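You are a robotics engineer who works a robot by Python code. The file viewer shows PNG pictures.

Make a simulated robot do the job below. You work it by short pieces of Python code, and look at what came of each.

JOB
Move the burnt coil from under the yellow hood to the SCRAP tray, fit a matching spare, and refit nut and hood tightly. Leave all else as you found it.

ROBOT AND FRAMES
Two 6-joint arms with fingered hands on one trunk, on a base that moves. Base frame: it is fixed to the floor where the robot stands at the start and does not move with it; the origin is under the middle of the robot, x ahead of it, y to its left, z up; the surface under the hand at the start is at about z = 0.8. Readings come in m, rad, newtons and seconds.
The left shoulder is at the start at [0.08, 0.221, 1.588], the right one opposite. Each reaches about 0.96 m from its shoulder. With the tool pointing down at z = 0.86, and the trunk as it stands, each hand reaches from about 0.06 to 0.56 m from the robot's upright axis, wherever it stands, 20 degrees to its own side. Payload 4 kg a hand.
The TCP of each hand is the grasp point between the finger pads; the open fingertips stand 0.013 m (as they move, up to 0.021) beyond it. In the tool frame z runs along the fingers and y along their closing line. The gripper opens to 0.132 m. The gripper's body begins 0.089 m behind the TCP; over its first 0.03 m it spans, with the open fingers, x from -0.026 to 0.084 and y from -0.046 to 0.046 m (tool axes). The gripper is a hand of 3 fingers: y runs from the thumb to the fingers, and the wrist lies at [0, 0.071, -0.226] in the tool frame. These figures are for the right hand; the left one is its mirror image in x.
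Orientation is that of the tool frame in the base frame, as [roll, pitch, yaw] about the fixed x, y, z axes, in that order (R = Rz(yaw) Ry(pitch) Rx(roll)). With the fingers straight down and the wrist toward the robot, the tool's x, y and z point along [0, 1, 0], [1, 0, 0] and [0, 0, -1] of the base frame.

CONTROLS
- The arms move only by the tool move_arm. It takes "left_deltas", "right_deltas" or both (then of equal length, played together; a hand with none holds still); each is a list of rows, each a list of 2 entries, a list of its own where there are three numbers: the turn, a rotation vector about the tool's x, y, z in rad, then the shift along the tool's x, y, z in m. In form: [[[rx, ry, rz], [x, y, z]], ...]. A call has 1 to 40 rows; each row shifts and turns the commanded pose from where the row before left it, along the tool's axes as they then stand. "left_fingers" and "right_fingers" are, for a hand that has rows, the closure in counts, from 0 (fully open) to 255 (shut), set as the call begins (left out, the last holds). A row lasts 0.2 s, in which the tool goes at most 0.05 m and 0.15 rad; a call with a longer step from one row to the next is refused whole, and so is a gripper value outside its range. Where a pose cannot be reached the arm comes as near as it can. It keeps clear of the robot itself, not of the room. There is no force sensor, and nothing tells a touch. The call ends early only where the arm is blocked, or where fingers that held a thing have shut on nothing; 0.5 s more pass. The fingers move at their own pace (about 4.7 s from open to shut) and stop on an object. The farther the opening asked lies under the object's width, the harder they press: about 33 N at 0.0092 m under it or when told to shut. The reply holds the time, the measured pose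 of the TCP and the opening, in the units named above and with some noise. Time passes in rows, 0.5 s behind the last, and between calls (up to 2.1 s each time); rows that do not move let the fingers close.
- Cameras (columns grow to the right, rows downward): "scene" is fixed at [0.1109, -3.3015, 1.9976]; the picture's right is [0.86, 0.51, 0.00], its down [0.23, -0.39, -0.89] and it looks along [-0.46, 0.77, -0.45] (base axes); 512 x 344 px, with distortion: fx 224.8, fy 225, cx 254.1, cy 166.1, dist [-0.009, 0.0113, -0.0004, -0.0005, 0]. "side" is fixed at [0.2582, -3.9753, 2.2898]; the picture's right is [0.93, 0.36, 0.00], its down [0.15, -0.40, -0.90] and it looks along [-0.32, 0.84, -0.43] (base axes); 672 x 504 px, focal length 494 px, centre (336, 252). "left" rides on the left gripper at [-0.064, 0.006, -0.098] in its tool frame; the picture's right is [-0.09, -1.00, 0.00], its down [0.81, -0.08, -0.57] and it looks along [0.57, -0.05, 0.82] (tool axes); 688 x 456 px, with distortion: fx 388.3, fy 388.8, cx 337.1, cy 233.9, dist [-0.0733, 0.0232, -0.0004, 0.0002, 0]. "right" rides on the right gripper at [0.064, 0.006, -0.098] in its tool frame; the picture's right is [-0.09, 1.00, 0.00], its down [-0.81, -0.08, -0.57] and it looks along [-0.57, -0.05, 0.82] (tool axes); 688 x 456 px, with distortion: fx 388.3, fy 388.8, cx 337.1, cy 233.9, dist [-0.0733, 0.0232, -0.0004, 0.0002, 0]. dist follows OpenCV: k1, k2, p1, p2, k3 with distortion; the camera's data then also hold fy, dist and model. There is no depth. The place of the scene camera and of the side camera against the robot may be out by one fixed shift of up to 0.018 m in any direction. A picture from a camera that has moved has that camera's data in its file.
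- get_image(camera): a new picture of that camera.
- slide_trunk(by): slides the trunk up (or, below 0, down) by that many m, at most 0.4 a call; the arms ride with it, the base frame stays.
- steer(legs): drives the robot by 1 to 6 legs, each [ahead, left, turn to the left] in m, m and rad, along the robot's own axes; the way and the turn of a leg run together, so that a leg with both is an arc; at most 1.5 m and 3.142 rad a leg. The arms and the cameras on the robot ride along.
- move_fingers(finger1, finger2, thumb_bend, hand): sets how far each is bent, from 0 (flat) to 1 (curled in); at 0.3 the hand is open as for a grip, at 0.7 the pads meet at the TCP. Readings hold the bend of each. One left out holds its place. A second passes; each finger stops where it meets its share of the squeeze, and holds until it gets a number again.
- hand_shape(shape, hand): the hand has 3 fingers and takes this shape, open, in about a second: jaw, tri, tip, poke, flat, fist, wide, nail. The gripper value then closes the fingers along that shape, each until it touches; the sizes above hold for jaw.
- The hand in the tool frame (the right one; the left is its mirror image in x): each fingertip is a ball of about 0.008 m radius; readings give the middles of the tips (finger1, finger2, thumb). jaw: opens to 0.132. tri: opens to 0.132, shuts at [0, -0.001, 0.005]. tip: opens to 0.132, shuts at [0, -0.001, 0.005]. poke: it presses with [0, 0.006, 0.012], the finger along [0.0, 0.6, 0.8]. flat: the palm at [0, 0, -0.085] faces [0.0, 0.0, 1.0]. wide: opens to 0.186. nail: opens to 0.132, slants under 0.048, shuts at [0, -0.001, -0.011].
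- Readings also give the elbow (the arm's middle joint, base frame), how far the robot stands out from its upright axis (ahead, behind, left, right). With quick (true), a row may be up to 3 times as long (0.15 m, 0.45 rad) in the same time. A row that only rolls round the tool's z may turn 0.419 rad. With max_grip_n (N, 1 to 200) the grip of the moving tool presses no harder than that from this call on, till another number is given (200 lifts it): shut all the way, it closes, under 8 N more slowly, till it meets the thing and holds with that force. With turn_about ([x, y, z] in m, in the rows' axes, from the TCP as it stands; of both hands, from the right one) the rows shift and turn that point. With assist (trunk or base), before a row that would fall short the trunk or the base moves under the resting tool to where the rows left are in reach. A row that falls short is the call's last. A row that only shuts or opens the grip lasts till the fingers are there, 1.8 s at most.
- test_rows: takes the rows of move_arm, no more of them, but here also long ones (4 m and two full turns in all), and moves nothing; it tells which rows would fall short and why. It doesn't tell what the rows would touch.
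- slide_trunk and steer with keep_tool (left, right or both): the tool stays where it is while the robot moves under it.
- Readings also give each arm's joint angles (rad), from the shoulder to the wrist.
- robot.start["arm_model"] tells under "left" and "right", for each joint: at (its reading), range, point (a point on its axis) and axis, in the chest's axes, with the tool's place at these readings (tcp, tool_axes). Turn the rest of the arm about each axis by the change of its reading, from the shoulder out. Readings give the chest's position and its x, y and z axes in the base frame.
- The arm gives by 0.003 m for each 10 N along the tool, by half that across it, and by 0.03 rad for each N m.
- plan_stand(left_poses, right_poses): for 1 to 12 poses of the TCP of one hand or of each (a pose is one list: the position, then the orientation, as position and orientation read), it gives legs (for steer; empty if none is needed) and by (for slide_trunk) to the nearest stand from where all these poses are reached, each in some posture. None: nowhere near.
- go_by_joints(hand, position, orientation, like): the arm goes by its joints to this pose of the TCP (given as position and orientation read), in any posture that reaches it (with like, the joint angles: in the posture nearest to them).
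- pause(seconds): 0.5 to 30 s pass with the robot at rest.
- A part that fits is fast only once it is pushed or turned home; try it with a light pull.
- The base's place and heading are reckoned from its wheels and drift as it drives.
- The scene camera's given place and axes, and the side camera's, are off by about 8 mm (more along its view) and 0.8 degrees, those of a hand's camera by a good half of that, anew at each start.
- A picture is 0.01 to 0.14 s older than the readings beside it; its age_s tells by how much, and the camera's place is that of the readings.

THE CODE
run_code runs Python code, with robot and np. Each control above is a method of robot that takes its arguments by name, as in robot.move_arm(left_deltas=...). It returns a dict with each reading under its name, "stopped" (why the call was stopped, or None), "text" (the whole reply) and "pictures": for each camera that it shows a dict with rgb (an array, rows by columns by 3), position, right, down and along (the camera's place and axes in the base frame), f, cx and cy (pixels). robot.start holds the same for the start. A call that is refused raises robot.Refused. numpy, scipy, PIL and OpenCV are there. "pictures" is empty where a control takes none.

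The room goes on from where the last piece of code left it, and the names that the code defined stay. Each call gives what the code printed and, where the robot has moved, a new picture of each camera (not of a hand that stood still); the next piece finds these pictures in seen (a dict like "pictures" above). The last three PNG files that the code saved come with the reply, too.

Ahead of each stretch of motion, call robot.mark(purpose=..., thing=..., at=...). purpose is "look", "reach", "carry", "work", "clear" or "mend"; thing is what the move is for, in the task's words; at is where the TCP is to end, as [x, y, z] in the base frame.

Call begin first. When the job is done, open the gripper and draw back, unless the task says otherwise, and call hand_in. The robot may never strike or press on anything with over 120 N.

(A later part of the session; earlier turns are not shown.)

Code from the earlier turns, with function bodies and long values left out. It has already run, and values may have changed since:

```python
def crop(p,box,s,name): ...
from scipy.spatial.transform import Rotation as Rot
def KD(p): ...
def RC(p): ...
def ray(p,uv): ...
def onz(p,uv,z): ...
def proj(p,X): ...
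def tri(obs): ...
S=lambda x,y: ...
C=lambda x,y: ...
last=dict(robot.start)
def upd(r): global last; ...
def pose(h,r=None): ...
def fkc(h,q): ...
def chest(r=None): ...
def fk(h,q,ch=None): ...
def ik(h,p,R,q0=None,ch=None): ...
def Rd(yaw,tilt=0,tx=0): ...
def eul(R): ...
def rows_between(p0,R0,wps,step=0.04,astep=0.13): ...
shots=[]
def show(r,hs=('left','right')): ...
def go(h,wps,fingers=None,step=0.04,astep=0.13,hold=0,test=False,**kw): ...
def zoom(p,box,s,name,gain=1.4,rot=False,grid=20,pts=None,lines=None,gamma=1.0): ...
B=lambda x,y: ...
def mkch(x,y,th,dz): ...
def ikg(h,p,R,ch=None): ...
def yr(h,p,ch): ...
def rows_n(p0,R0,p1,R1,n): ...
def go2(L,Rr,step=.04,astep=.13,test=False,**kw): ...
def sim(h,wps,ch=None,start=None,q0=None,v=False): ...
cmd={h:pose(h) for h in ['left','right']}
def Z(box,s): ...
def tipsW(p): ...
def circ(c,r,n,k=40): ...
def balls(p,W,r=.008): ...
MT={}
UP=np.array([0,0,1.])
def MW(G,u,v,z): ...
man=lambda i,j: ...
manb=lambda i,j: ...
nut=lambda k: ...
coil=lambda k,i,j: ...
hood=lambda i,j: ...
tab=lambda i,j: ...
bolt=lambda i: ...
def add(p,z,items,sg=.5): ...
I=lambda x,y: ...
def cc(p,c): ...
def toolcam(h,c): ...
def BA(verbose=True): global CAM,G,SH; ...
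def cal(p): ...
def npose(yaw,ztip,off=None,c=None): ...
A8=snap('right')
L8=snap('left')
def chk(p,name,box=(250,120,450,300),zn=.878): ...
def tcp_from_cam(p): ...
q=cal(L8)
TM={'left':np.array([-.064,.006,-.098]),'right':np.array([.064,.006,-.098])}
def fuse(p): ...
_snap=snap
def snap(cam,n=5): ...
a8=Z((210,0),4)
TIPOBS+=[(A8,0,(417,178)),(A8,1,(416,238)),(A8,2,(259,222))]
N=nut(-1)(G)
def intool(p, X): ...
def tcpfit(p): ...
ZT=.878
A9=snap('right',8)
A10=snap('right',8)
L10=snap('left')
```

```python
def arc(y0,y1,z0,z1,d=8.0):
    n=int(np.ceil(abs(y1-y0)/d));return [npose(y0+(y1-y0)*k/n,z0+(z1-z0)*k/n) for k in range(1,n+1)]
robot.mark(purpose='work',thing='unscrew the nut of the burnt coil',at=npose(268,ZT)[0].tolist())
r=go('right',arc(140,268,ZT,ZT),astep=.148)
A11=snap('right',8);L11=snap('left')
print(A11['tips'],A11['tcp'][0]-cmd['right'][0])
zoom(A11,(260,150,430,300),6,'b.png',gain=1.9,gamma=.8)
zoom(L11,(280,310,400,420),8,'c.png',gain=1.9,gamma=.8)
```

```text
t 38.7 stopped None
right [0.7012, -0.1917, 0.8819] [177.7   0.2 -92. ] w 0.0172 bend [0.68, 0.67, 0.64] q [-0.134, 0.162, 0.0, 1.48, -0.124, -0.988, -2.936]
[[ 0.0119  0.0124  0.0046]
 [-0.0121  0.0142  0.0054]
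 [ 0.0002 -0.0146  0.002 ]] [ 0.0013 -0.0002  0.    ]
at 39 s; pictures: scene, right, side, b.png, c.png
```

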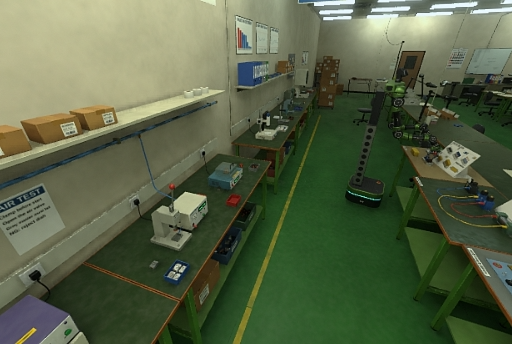

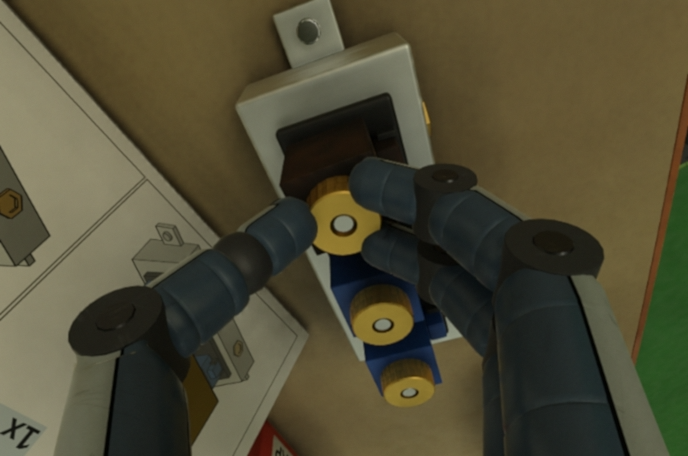

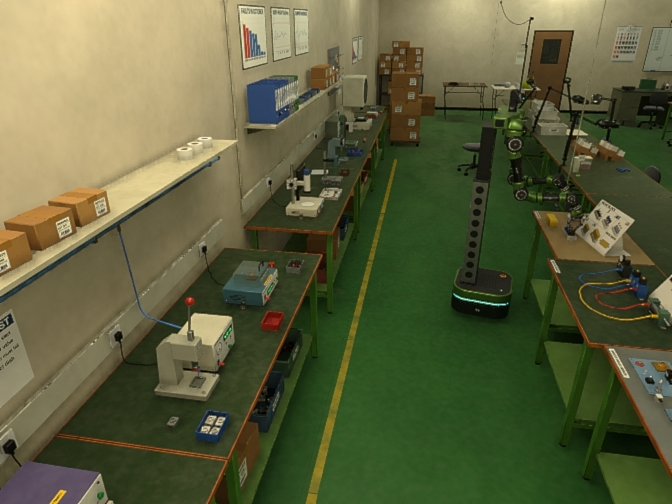

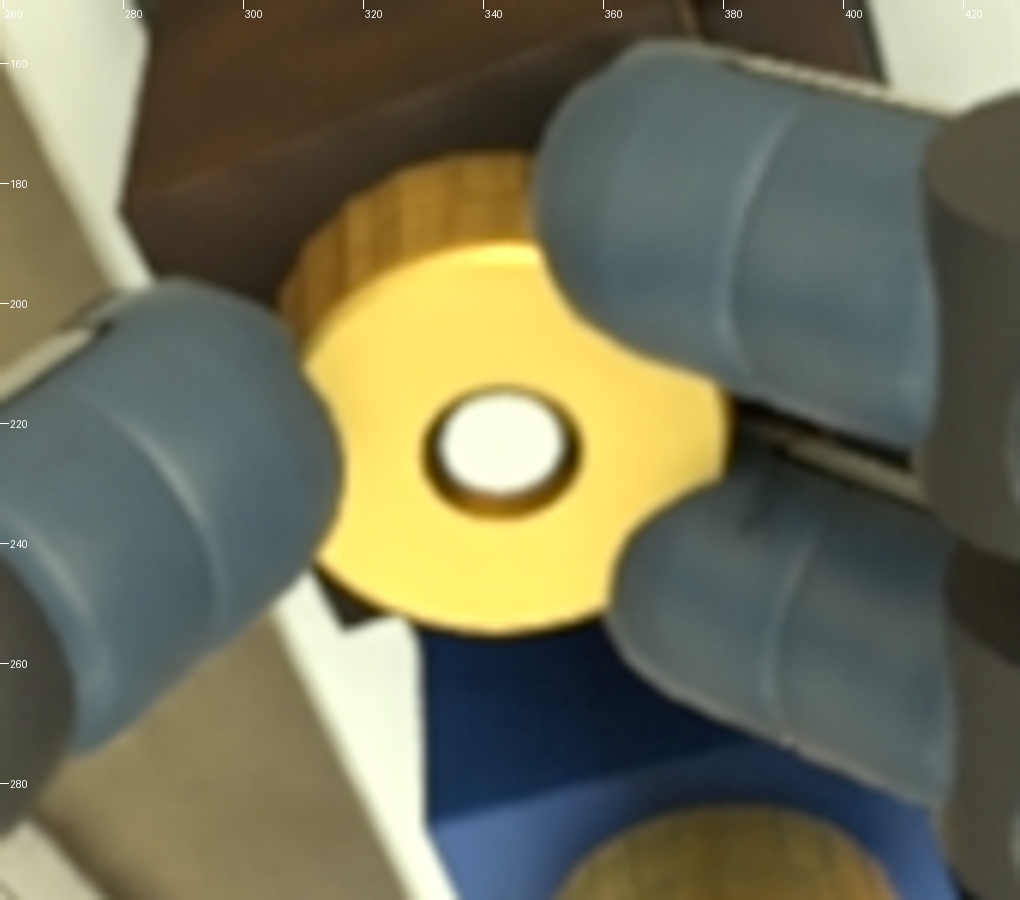

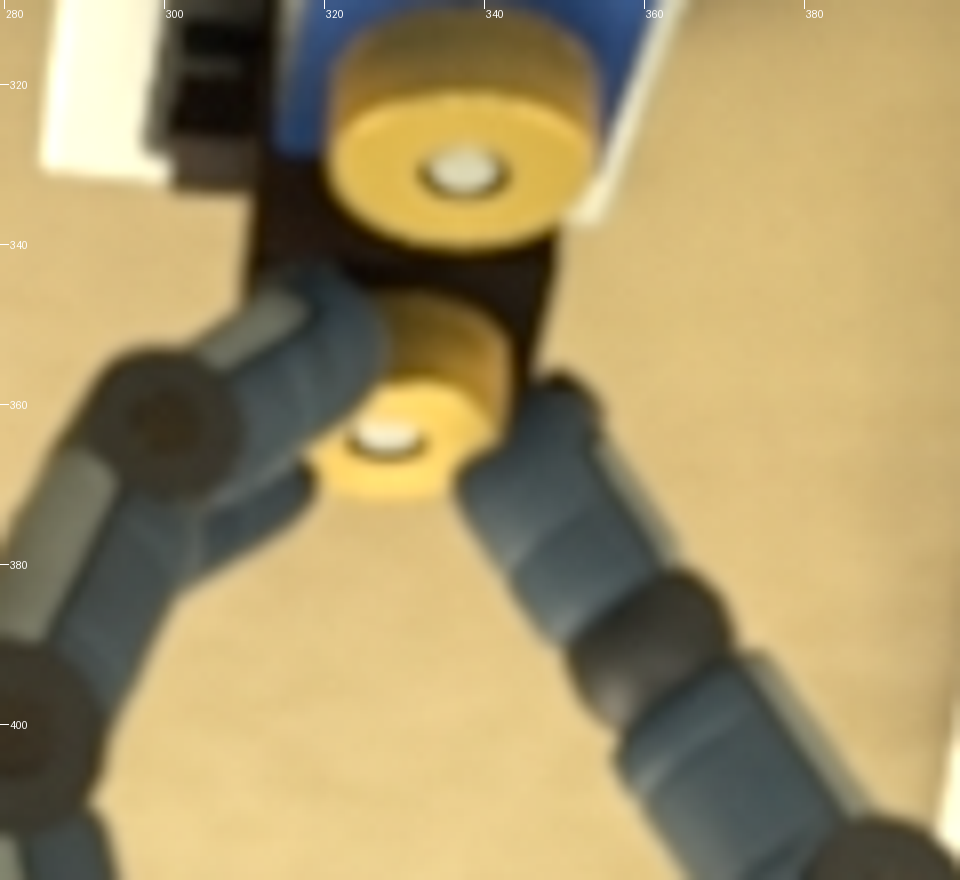

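```python
def back(y0,y1,z0,z1,zmid,fingers=189):
    go('right',[],fingers=fingers,hold=1)
    n=int(np.ceil(abs(y1-y0)/8.3));w=[npose(y0+(y1-y0)*k/n,np.interp(k,[0,2,n-3,n],[z0,zmid,zmid,z1])) for k in range(1,n+1)]
    return go('right',w,astep=.148)
r=back(268,140,ZT,ZT-.0012,ZT+.001)
A12=snap('right',8);L12=snap('left',8)
r=go('right',[],fingers=255,hold=1,max_grip_n=15)
print(last['right_fingertips'])
r=go('right',arc(140,268,ZT-.0012,ZT+.0008),astep=.148)
A13=snap('right',8);L13=snap('left',8)
print(A13['tips'],A13['tcp'][0]-cmd['right'][0])
zoom(A12,(260,150,430,300),6,'a.png',gain=1.9,gamma=.8)
zoom(A13,(260,150,430,300),6,'b.png',gain=1.9,gamma=.8)
zoom(L13,(280,310,400,420),8,'c.png',gain=1.9,gamma=.8)
```

```text
t 40.5 stopped None
right [0.7024, -0.1925, 0.8815] [178.1   0.3 -92.1] w 0.0349 bend [0.6, 0.59, 0.6] q [-0.133, 0.161, 0.0, 1.482, -0.122, -0.986, -2.936]
t 44.2 stopped None
right [0.6993, -0.1938, 0.8796] [178.1   0.3 139.9] w 0.0349 bend [0.6, 0.59, 0.6] q [-0.194, 0.485, 0.0, 1.007, -0.442, -1.995, -0.754]
t 45.7 stopped None
right [0.6994, -0.1924, 0.8812] [178.1   0.3 139.9] w 0.0207 bend [0.62, 0.64, 0.64] q [-0.195, 0.487, 0.0, 1.009, -0.443, -2.0, -0.756]
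[[0.0117, 0.0206, 0.0042], [-0.0112, 0.0168, 0.006], [0.0004, -0.0189, 0.0038]]
t 49.5 stopped None
right [0.7023, -0.1874, 0.8824] [178.2   0.1 -92.1] w 0.0192 bend [0.65, 0.7, 0.65] q [-0.143, 0.161, 0.0, 1.482, -0.133, -0.983, -2.923]
[[ 0.0123  0.0183  0.0042]
 [-0.0124  0.0089  0.0027]
 [ 0.0002 -0.0137  0.0024]] [ 0.0013  0.0041 -0.0014]
at 49 s; pictures: scene, right, side, a.png, b.png, c.png
```

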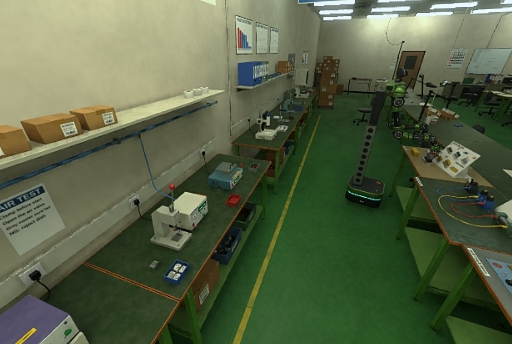

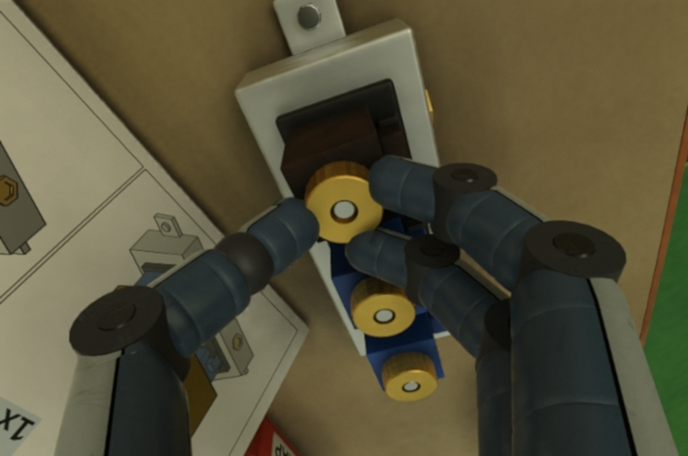

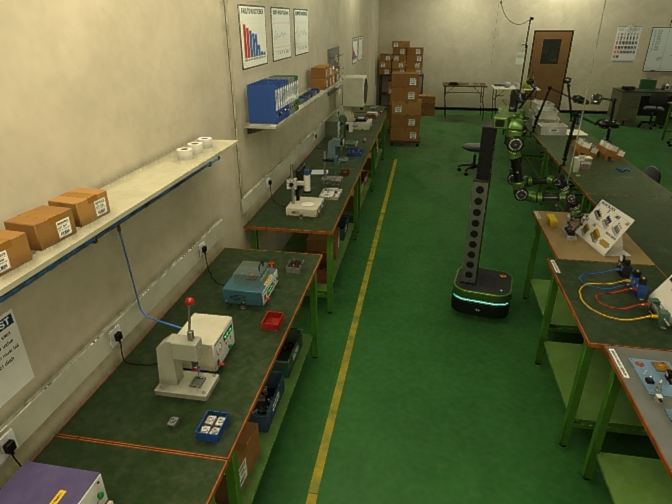

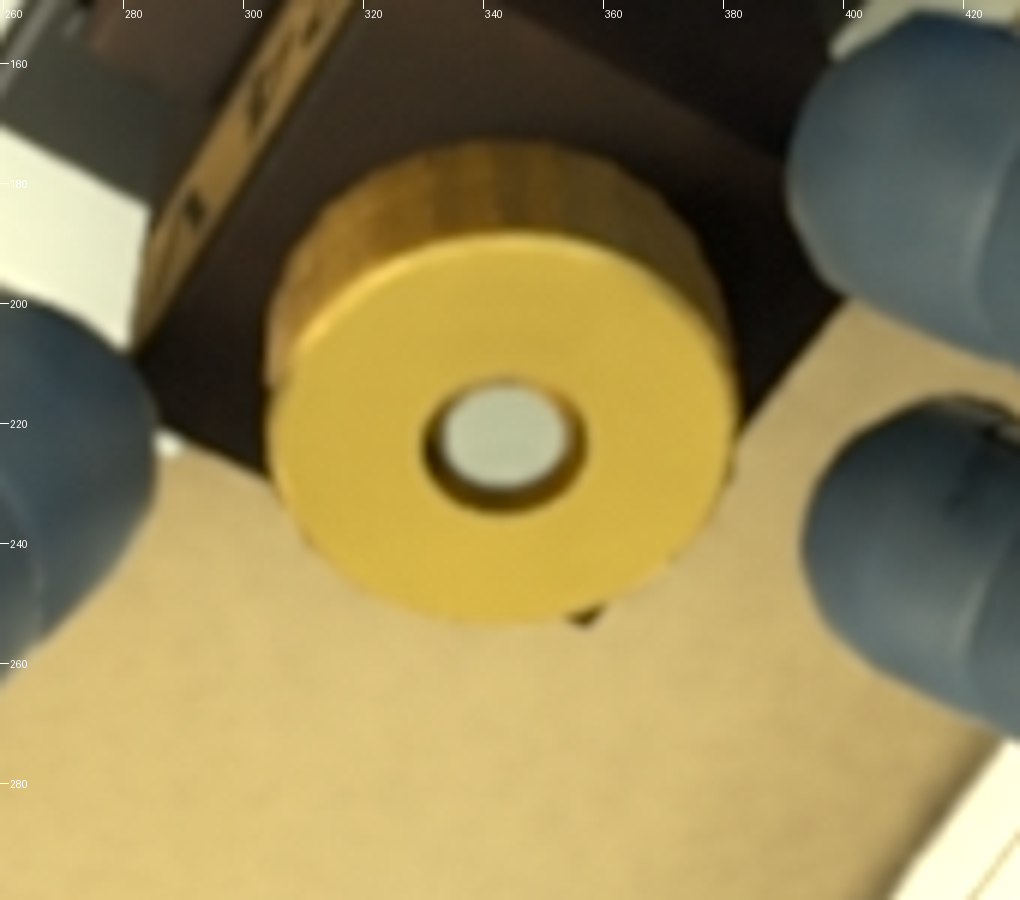

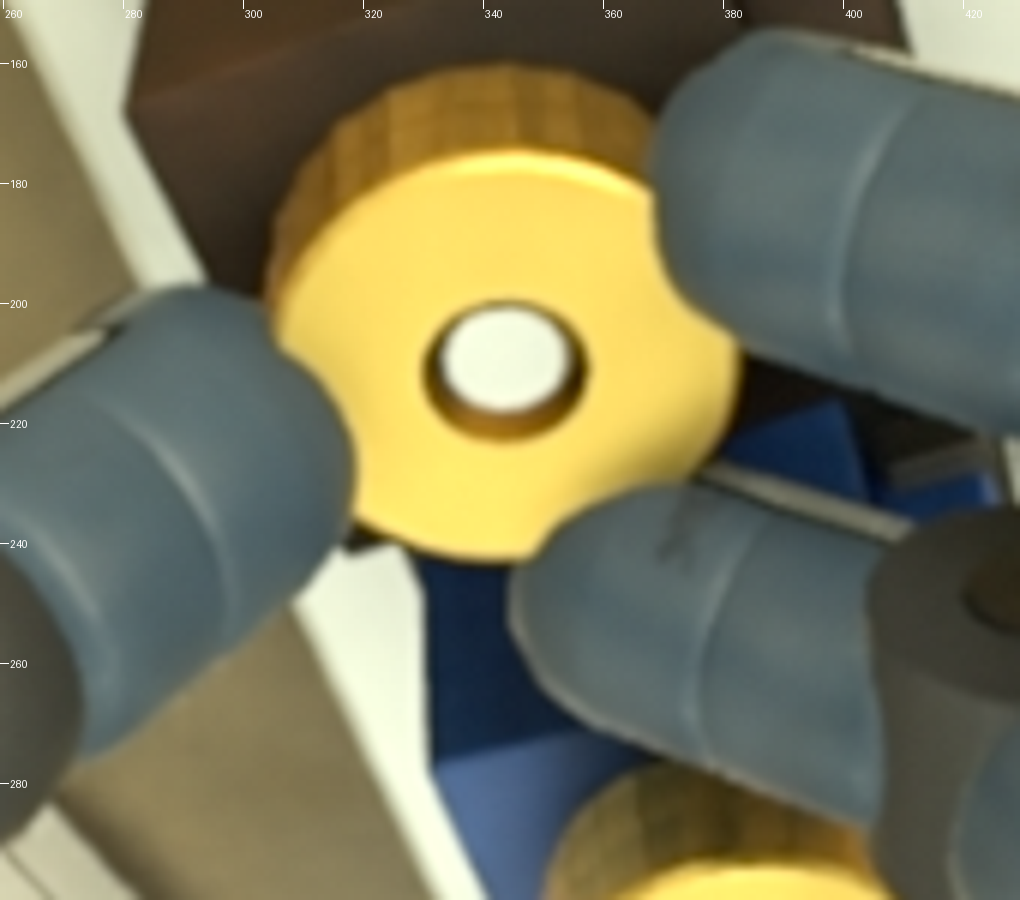

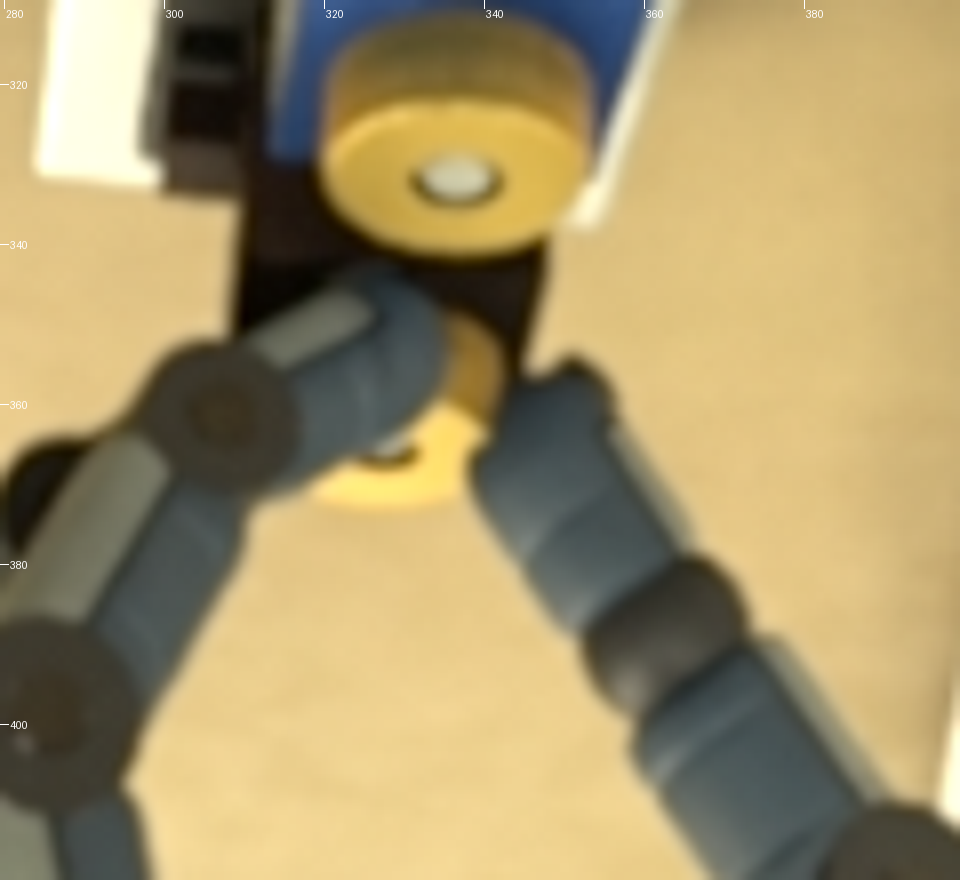

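```python
r=back(268,142,ZT+.0008,ZT-.0005,ZT+.0015)
A14=snap('right',8)
r=go('right',[],fingers=225,hold=1,max_grip_n=200)
A15=snap('right',8);L15=snap('left',8)
print(A15['tips'],A14['tcp'][0]-cmd['right'][0],A15['tcp'][0]-cmd['right'][0])
zoom(A14,(210,0,530,300),4,'a.png',gain=1.9,gamma=.8)
zoom(A15,(260,150,430,300),6,'b.png',gain=1.9,gamma=.8)
zoom(A11,(220,0,480,420),3,'c.png',gain=1.9,gamma=.8)
```

```text
t 51.0 stopped None
right [0.7019, -0.1927, 0.8825] [178.2   0.1 -92.1] w 0.0332 bend [0.6, 0.6, 0.6] q [-0.136, 0.159, 0.0, 1.484, -0.129, -0.986, -2.932]
t 54.6 stopped None
right [0.7005, -0.1951, 0.8792] [178.5   0.1 142. ] w 0.0331 bend [0.6, 0.6, 0.6] q [-0.195, 0.489, 0.0, 1.002, -0.461, -1.986, -0.789]
t 56.0 stopped None
right [0.7008, -0.1952, 0.8803] [178.4   0.  141.9] w 0.0242 bend [0.62, 0.64, 0.63] q [-0.195, 0.489, 0.0, 1.002, -0.461, -1.988, -0.791]
[[ 0.0117  0.0206  0.0052]
 [-0.012   0.0171  0.0057]
 [-0.0001 -0.0193  0.0023]] [ 0.0011 -0.0019 -0.0023] [ 0.0018 -0.0021 -0.0015]
at 56 s; pictures: scene, right, side, a.png, b.png, c.png
```

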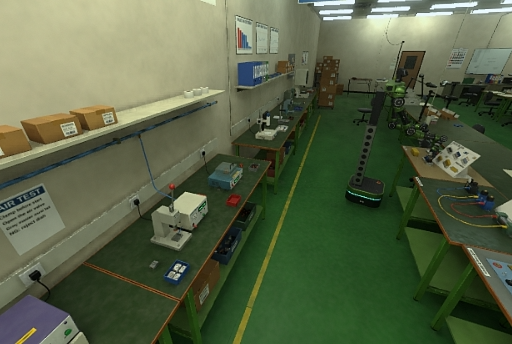

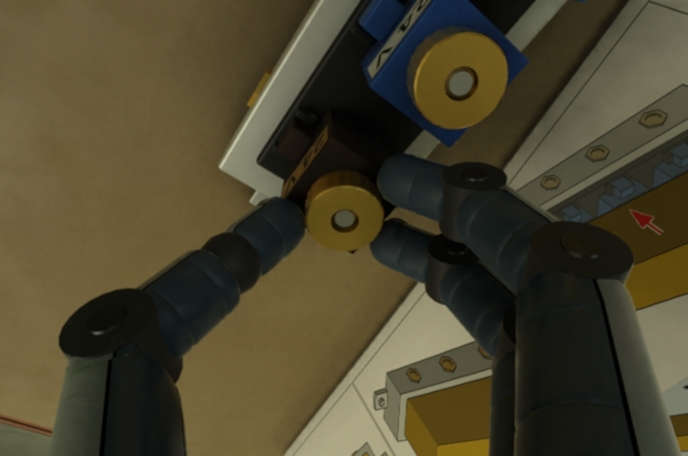

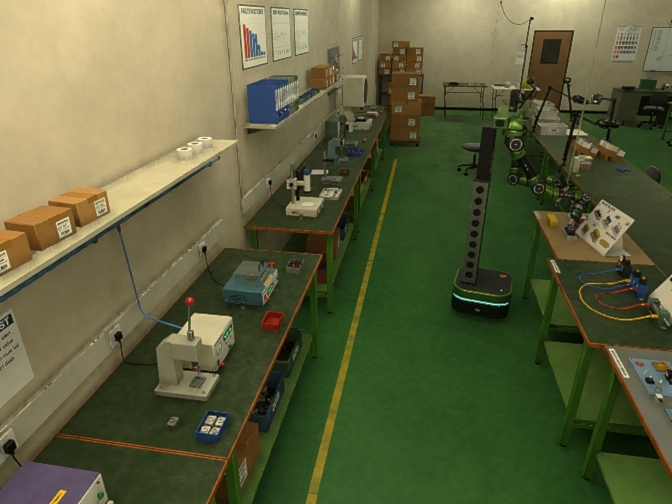

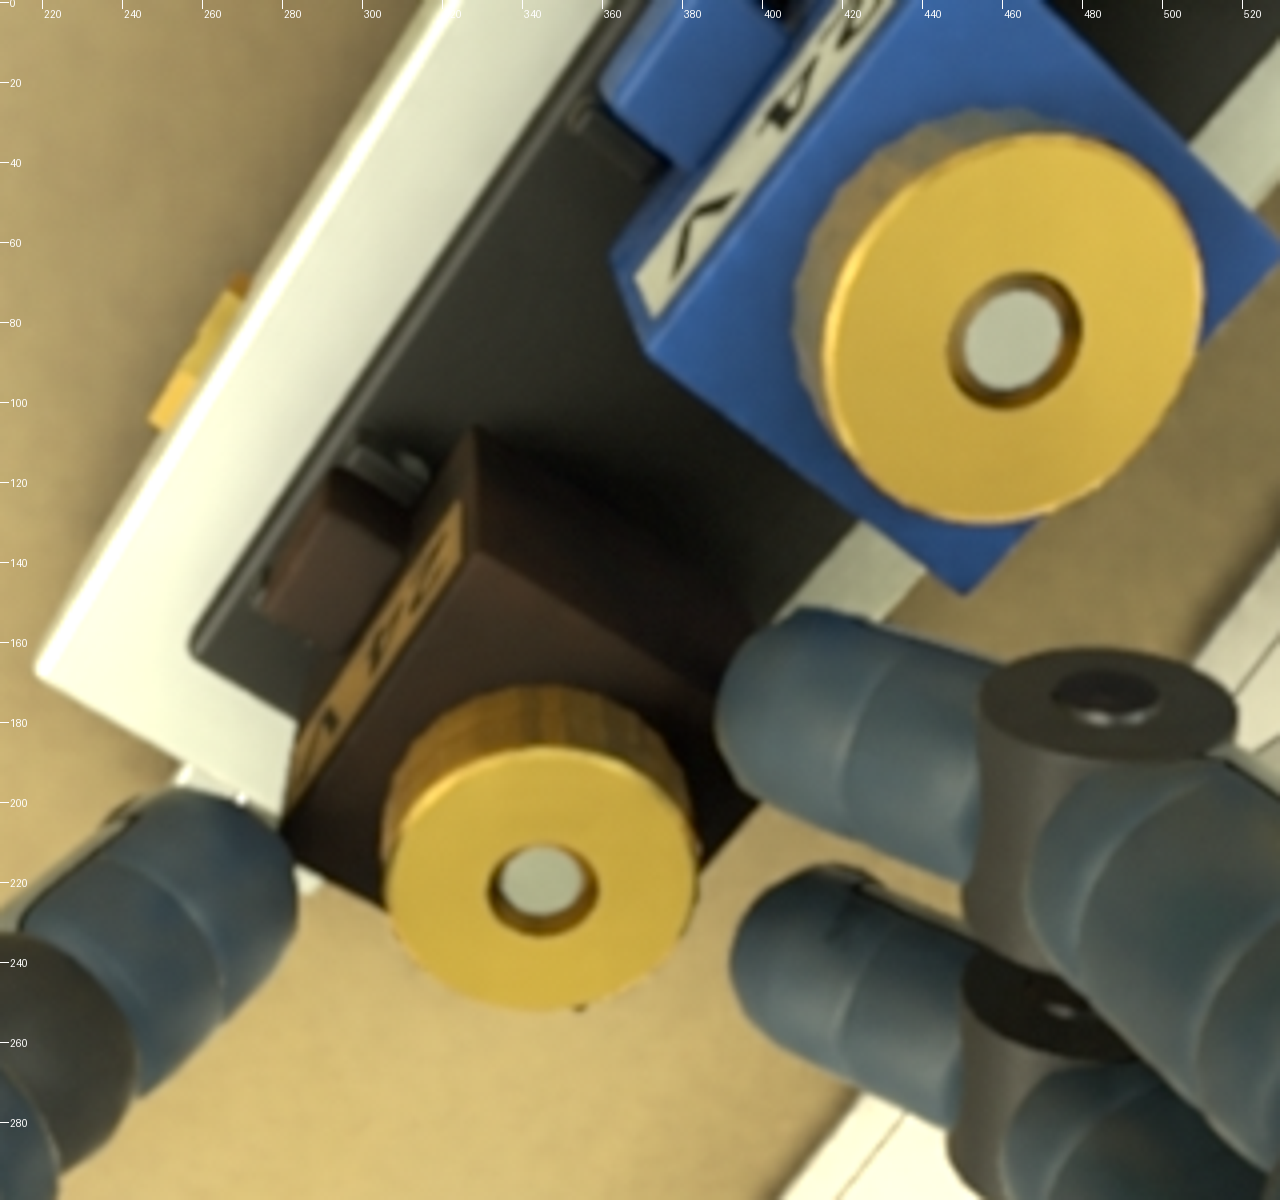

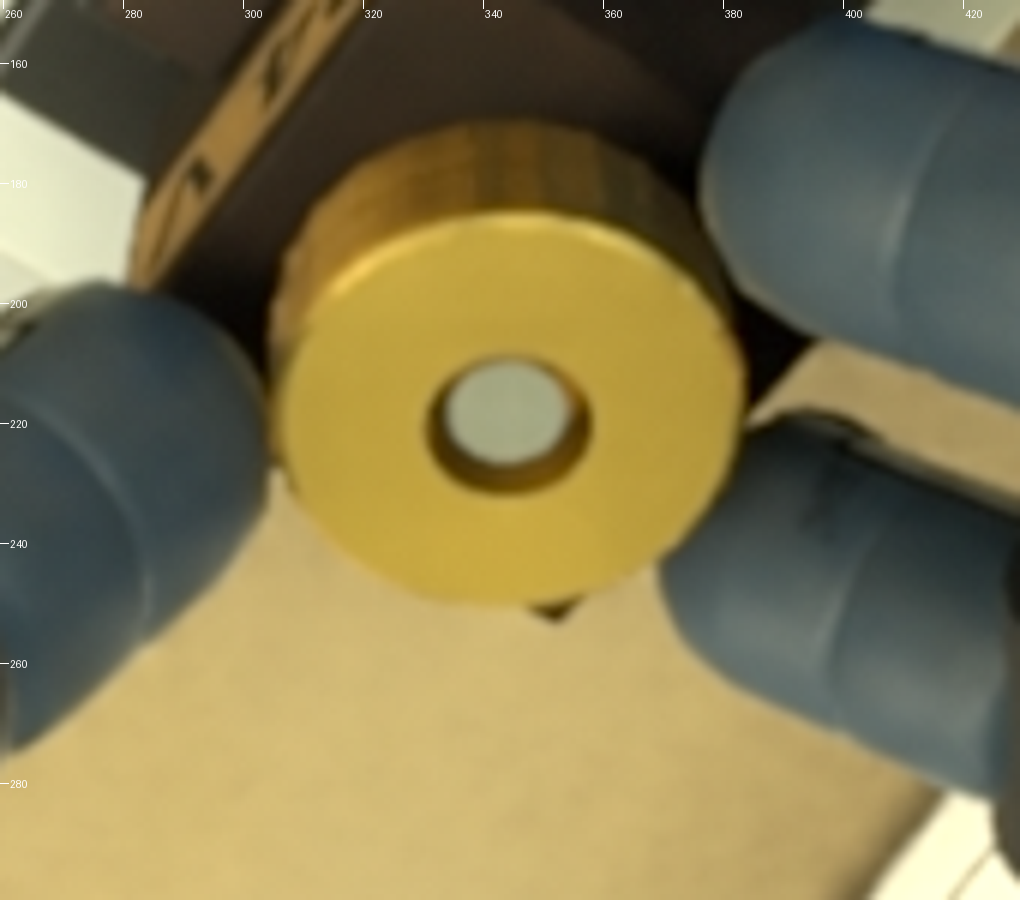

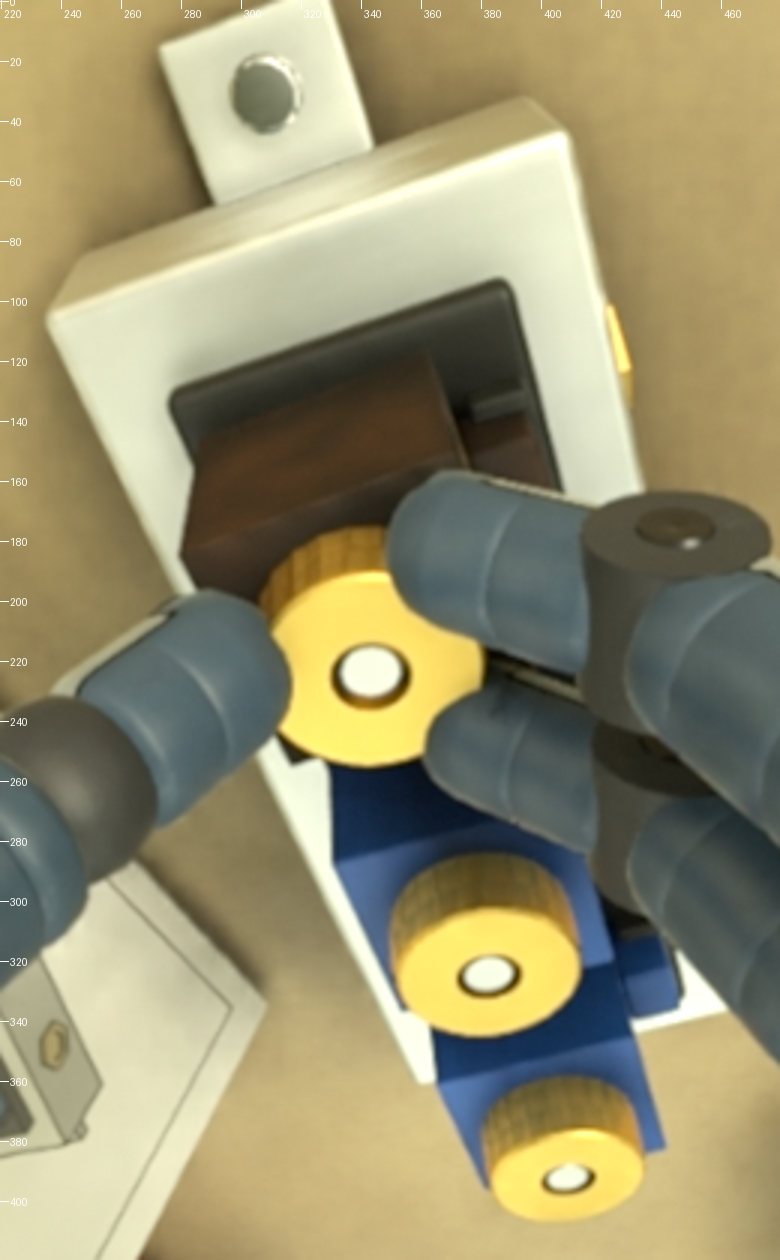

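```python
a11=Z((220,0),3)
add(A14,a8,[(nut(-1),(542,881)),(nut(0),(1013,341)),(man(-1,-1),(32,670)),(coil(0,-1,1),(964,597)),(coil(0,-1,-1),(645,350))])
add(A11,a11,[(nut(-1),(371,671)),(nut(0),(489,974)),(nut(1),(568,1177)),(man(-1,1),(46,315)),(man(-1,-1),(568,131)),(man(1,1),(420,1085)),(tab(-1,1),(159,47)),(bolt(-1),(265,96)),(coil(1,1,-1),(666,1148))])
BA();N=nut(-1)(G);print(N)
for p in (A8,A11,A14): print(intool(p,N),tcpfit(p)[0],p['tcp'][0],p['cmd'][0],p['state']['robot x, y, heading'],p['state']['chest position'])
for n in 'A9 A10 A11 A12 A13 A14 A15 L8 L10 L11 L12 L13 L15'.split():
    p=globals()[n];st=p['state'];f_=fk(p['h'],st[p['h']+'_joint angles'],chest(st))
    print(n,'read-cmd',((p['tcp'][0]-p['cmd'][0])*1000).round(1),'fk-cmd',((f_[0]-p['cmd'][0])*1000).round(1),(Rot.from_matrix(p['tcp'][1]@p['cmd'][1].T).as_rotvec()*1000).round(1),st['chest position'],st['robot x, y, heading'])
```

```text
{'cx': (np.float64(0.6873), np.float64(0.0003)), 'cy': (np.float64(-0.1433), np.float64(0.0003)), 'th': (np.float64(1.7602), np.float64(0.0021)), 'z0': (np.float64(0.8019), np.float64(0.0008)), 'a': (np.float64(0.0845), np.float64(0.0002)), 'b': (np.float64(0.0344), np.float64(0.0001)), 'zm': (np.float64(0.8296), np.float64(0.0006)), 's': (np.float64(0.0501), np.float64(0.0001)), 'vs': (np.float64(0.0041), np.float64(0.0001)), 'zn': (np.float64(0.8789), np.float64(0.0006)), 'c': (np.float64(0.0158), np.float64(0.0001)), 'zc': (np.float64(0.8678), np.float64(0.0006)), 'ha': (np.float64(0.074), np.float64(0.0003)), 'hb': (np.float64(0.0266), np.float64(0.0002)), 'zh': (np.float64(0.8884), np.float64(0.0006)), 'ta': (np.float64(0.1069), np.float64(0.0002)), 'tb': (np.float64(0.0119), np.float64(0.0001)), 'tz': (np.float64(0.8046), np.float64(0.0007)), 'ba': (np.float64(0.0971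), np.float64(0.0002)), 'bz': (np.float64(0.8082), np.float64(0.0007))} 100.85444449125283
{'left': array([ 0.0003,  0.0034,  0.0052, -0.0022,  0.0095, -0.006 ]), 'right': array([-0.0003, -0.0016, -0.003 , -0.0038,  0.0003,  0.    ])} [0.0006 0.0006 0.0008 0.0027 0.003  0.0026 0.0004 0.0004 0.0006 0.0015 0.0016 0.0017]
[[-0.442   1.2218  0.0203 -0.5408  0.2952  0.6773]
 [-0.0347  0.2351 -0.0309 -0.4582 -0.2652  0.1652]
 [-0.1405  0.0299 -0.1657 -0.2158 -0.2093 -0.0443]
 [ 0.1086  0.2398  0.0488  0.5828  0.764   0.7363]
 [-0.1919 -0.0179 -0.0396  0.0446 -0.3917 -0.0003]
 [ 0.5737  0.202  -0.0055 -0.4097  1.2457 -0.1698]
 [ 0.0521  0.0811  0.0012 -0.1227  0.0605 -0.1555]
 [-0.2102 -0.2262  0.214   0.4045 -0.258   0.1316]
 [ 0.0475 -0.2484 -0.3867  0.3591 -0.3347  0.3019]
 [ 0.2178 -0.0156 -0.146  -0.831   0.8225 -1.5628]
 [ 0.2575 -1.0021  0.3261  1.027  -0.3152  0.3779]]
rms 0.6184284409203336 [(12, array([-2.7, -0.6])), (25, array([-0.2,  2.2]))]
tips [ 0.9 -0.6 -3.6  1.5  0.3 -0.9 -1.8 -1.2 -1.5 -0.6  3.   2.1 -1.5 -1.2 -2.1  2.7 -0.9  3.3]
[ 0.7008 -0.1917  0.8789]
[0.0002 0.0006 0.0197] [ 0.7003 -0.1929  0.8986] [ 0.7007 -0.1932  0.8984] [ 0.6996 -0.1927  0.9001] [0.1208, -0.0317, -0.0] [0.1232, -0.0297, 1.4875]
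[-0.0009  0.0017  0.0024] [ 0.7025 -0.1927  0.8813] [ 0.7029 -0.192   0.8822] [ 0.7016 -0.1918  0.8821] [0.1208, -0.0317, -0.0] [0.1232, -0.03, 1.4884]
[0.0015 0.0024 0.0006] [ 0.7005 -0.1946  0.8795] [ 0.7003 -0.1948  0.8793] [ 0.6991 -0.1929  0.8816] [0.1208, -0.0317, -0.0] [0.1238, -0.0311, 1.4878]
A9 read-cmd [ 1.2 -0.5 -0. ] fk-cmd [-1.6  2.3  3.2] [ 0.   0.8 -1.1] [0.1237, -0.0293, 1.4888] [0.1208, -0.0317, -0.0]
A10 read-cmd [ 0.3 -1.  -0.8] fk-cmd [-3.3  1.2  1.7] [-4.2  4.4 -2. ] [0.1238, -0.0295, 1.4887] [0.1208, -0.0317, -0.0]
A11 read-cmd [ 1.3 -0.2  0. ] fk-cmd [-1.5  0.   2.1] [ 3.   2.2 -1.4] [0.1232, -0.03, 1.4884] [0.1208, -0.0317, -0.0]
A12 read-cmd [ 0.7 -0.7 -1.1] fk-cmd [-2.4  0.7  1.2] [-5.4 -3.3 -1.6] [0.124, -0.0295, 1.4883] [0.1208, -0.0317, -0.0]
A13 read-cmd [ 1.3  4.1 -1.4] fk-cmd [-0.   5.8  1.2] [ 0.8 -5.1 -0.7] [0.1245, -0.0273, 1.4879] [0.1207, -0.0316, -0.0]
A14 read-cmd [ 1.1 -1.9 -2.3] fk-cmd [-1.4 -2.3  0.8] [-8.   3.7 -0.1] [0.1238, -0.0311, 1.4878] [0.1208, -0.0317, -0.0]
A15 read-cmd [ 1.8 -2.1 -1.5] fk-cmd [-2.1 -2.2  0.9] [-5.5  4.6 -0.1] [0.1236, -0.0311, 1.4877] [0.1208, -0.0317, -0.0]
L8 read-cmd [ 2.2 -0.1 -0.9] fk-cmd [-1.7  1.9  1. ] [-1.2  4.6 -0.3] [0.1232, -0.0297, 1.4875] [0.1208, -0.0317, -0.0]
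L10 read-cmd [ 2.4 -0.3 -0.9] fk-cmd [-1.2  2.1  2.1] [-1.   3.6 -0.7] [0.1238, -0.0295, 1.4887] [0.1208, -0.0317, -0.0]
L11 read-cmd [ 2.2 -0.2 -0.8] fk-cmd [-0.4  1.3  2.4] [-1.   3.5 -0.6] [0.1232, -0.03, 1.4884] [0.1208, -0.0317, -0.0]
L12 read-cmd [ 2.4 -0.1 -1. ] fk-cmd [-1.   2.1  1.7] [-1.2  4.6 -0.3] [0.124, -0.0295, 1.4883] [0.1208, -0.0317, -0.0]
L13 read-cmd [1.6 2.2 0. ] fk-cmd [-0.6  3.7  1.2] [-3.   4.5 -0.3] [0.1245, -0.0273, 1.4879] [0.1207, -0.0316, -0.0]
L15 read-cmd [ 1.8  0.5 -1. ] fk-cmd [-1.3  0.5  1.1] [-1.2  4.3 -1.3] [0.1236, -0.0311, 1.4877] [0.1208, -0.0317, -0.0]
at 56 s; pictures: none, as the robot has not moved
```

```python
NUT=np.array([.6996,-.1911])
r=go('right',[npose(142,ZT-.001)]+arc(142,268,ZT-.001,ZT-.0005),astep=.148)
A16=snap('right',8);L16=snap('left',8)
print(A16['tips'],A16['tcp'][0]-cmd['right'][0],last['chest position'])
zoom(A16,(260,150,430,300),6,'b.png',gain=1.9,gamma=.8)
zoom(L16,(280,310,400,420),8,'c.png',gain=1.9,gamma=.8)
```

```text
t 60.0 stopped None
right [0.7034, -0.1874, 0.8829] [178.4   0.2 -91.8] w 0.0177 bend [0.63, 0.7, 0.65] q [-0.141, 0.161, 0.0, 1.48, -0.127, -0.979, -2.929]
[[ 0.0122  0.02    0.006 ]
 [-0.0116  0.01    0.0032]
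 [-0.0002 -0.0148  0.0033]] [0.0028 0.0037 0.0007] [0.1233, -0.0281, 1.4874]
at 60 s; pictures: scene, right, side, b.png, c.png
```

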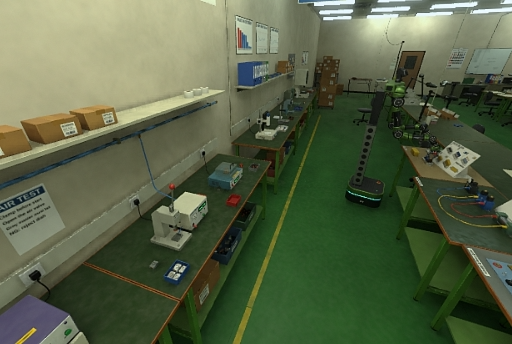

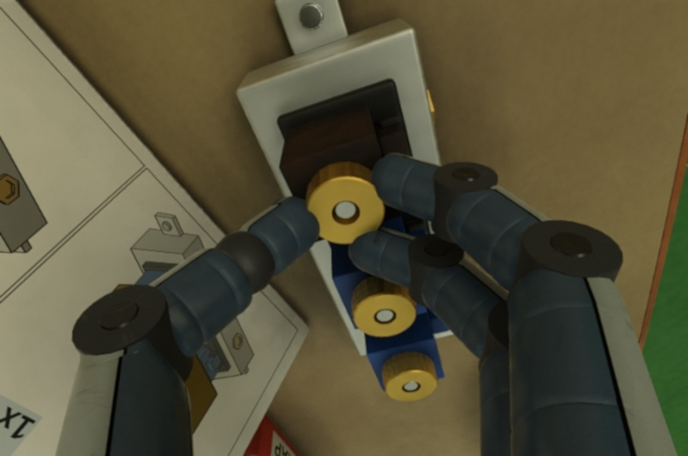

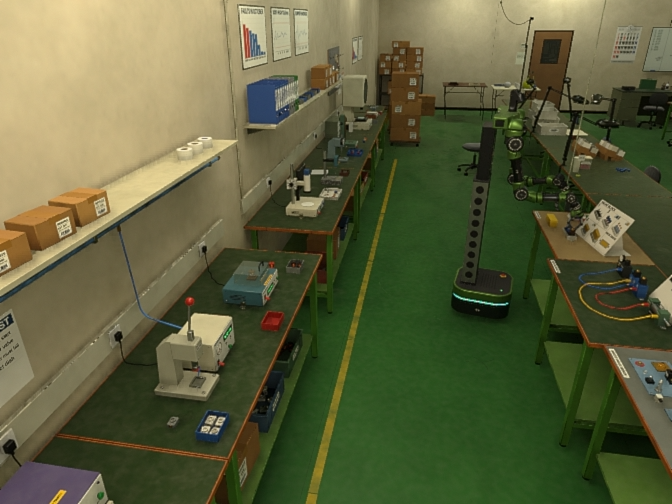

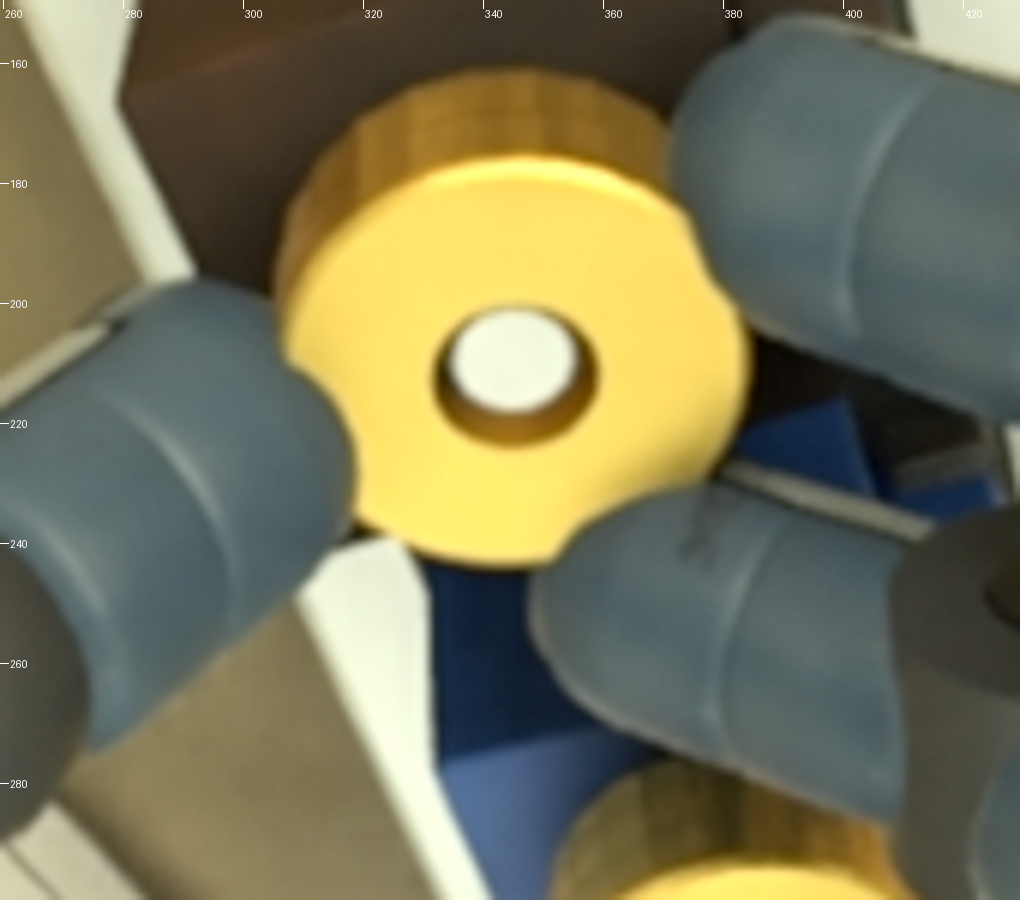

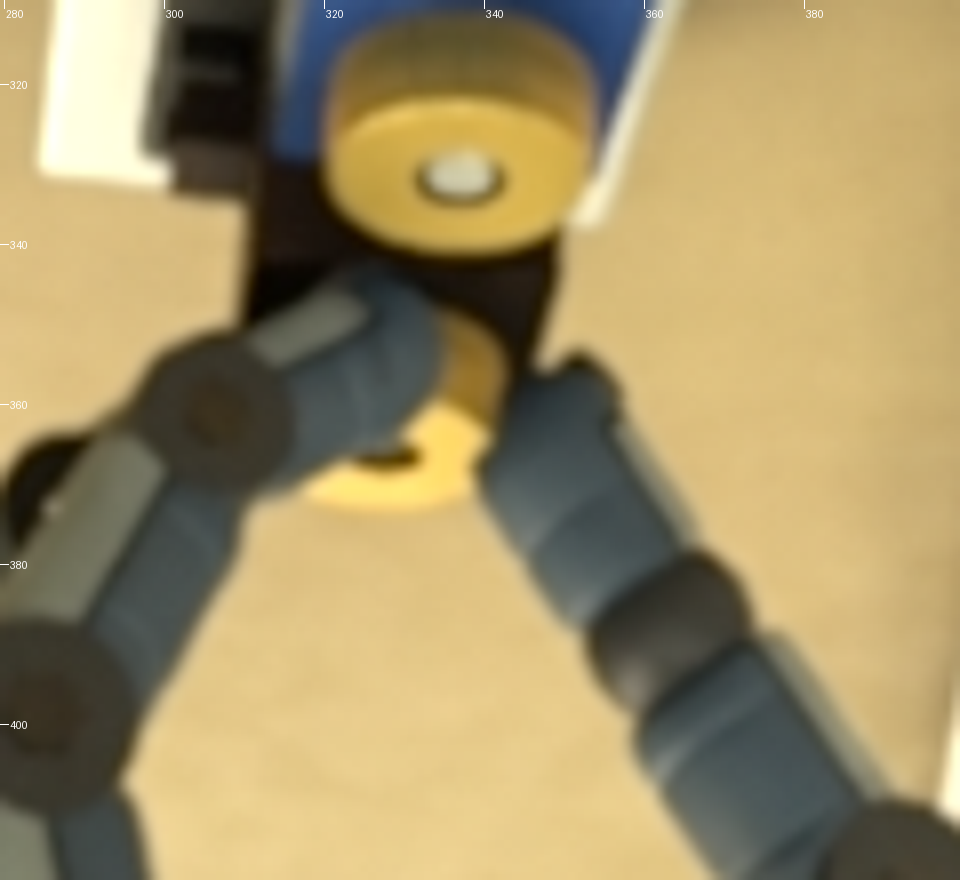

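```python
def back(y0,y1,z0,z1,zmid,fingers=189,**kw):
    go('right',[],fingers=fingers,hold=1,**kw)
    n=int(np.ceil(abs(y1-y0)/8.3));w=[npose(y0+(y1-y0)*k/n,np.interp(k,[0,2,n-3,n],[z0,zmid,zmid,z1])) for k in range(1,n+1)]
    return go('right',w,astep=.148)
r=back(268,142,ZT-.0005,ZT-.0007,ZT+.001,max_grip_n=12)
A17=snap('right',8)
r=upd(robot.move_fingers(finger1=.648,finger2=.648,thumb_bend=.66,hand='right'));show(r,['right'])
A18=snap('right',8)
print(A18['tips'],A17['tcp'][0]-cmd['right'][0],A18['tcp'][0]-cmd['right'][0])
zoom(A17,(260,150,430,300),6,'a.png',gain=1.9,gamma=.8)
zoom(A18,(260,150,430,300),6,'b.png',gain=1.9,gamma=.8)
```

```text
t 61.5 stopped None
right [0.7022, -0.1923, 0.8802] [178.2   0.1 -91.8] w 0.035 bend [0.6, 0.59, 0.6] q [-0.136, 0.157, 0.0, 1.48, -0.127, -0.977, -2.936]
t 65.2 stopped None
right [0.6987, -0.1938, 0.8787] [178.3   0.1 142. ] w 0.0345 bend [0.6, 0.59, 0.6] q [-0.197, 0.485, 0.0, 1.004, -0.457, -1.984, -0.787]
t 66.5 stopped None
right [0.6984, -0.1931, 0.8816] [178.3  -0.1 142. ] w 0.025 bend [0.63, 0.63, 0.65] q [-0.197, 0.487, 0.0, 1.004, -0.459, -1.988, -0.791]
[[ 0.0123  0.0195  0.006 ]
 [-0.0117  0.0195  0.0062]
 [ 0.0004 -0.0195  0.0051]] [ 0.0009 -0.0013 -0.0027] [ 0.0003 -0.0011  0.0001]
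at 67 s; pictures: scene, right, side, a.png, b.png
```

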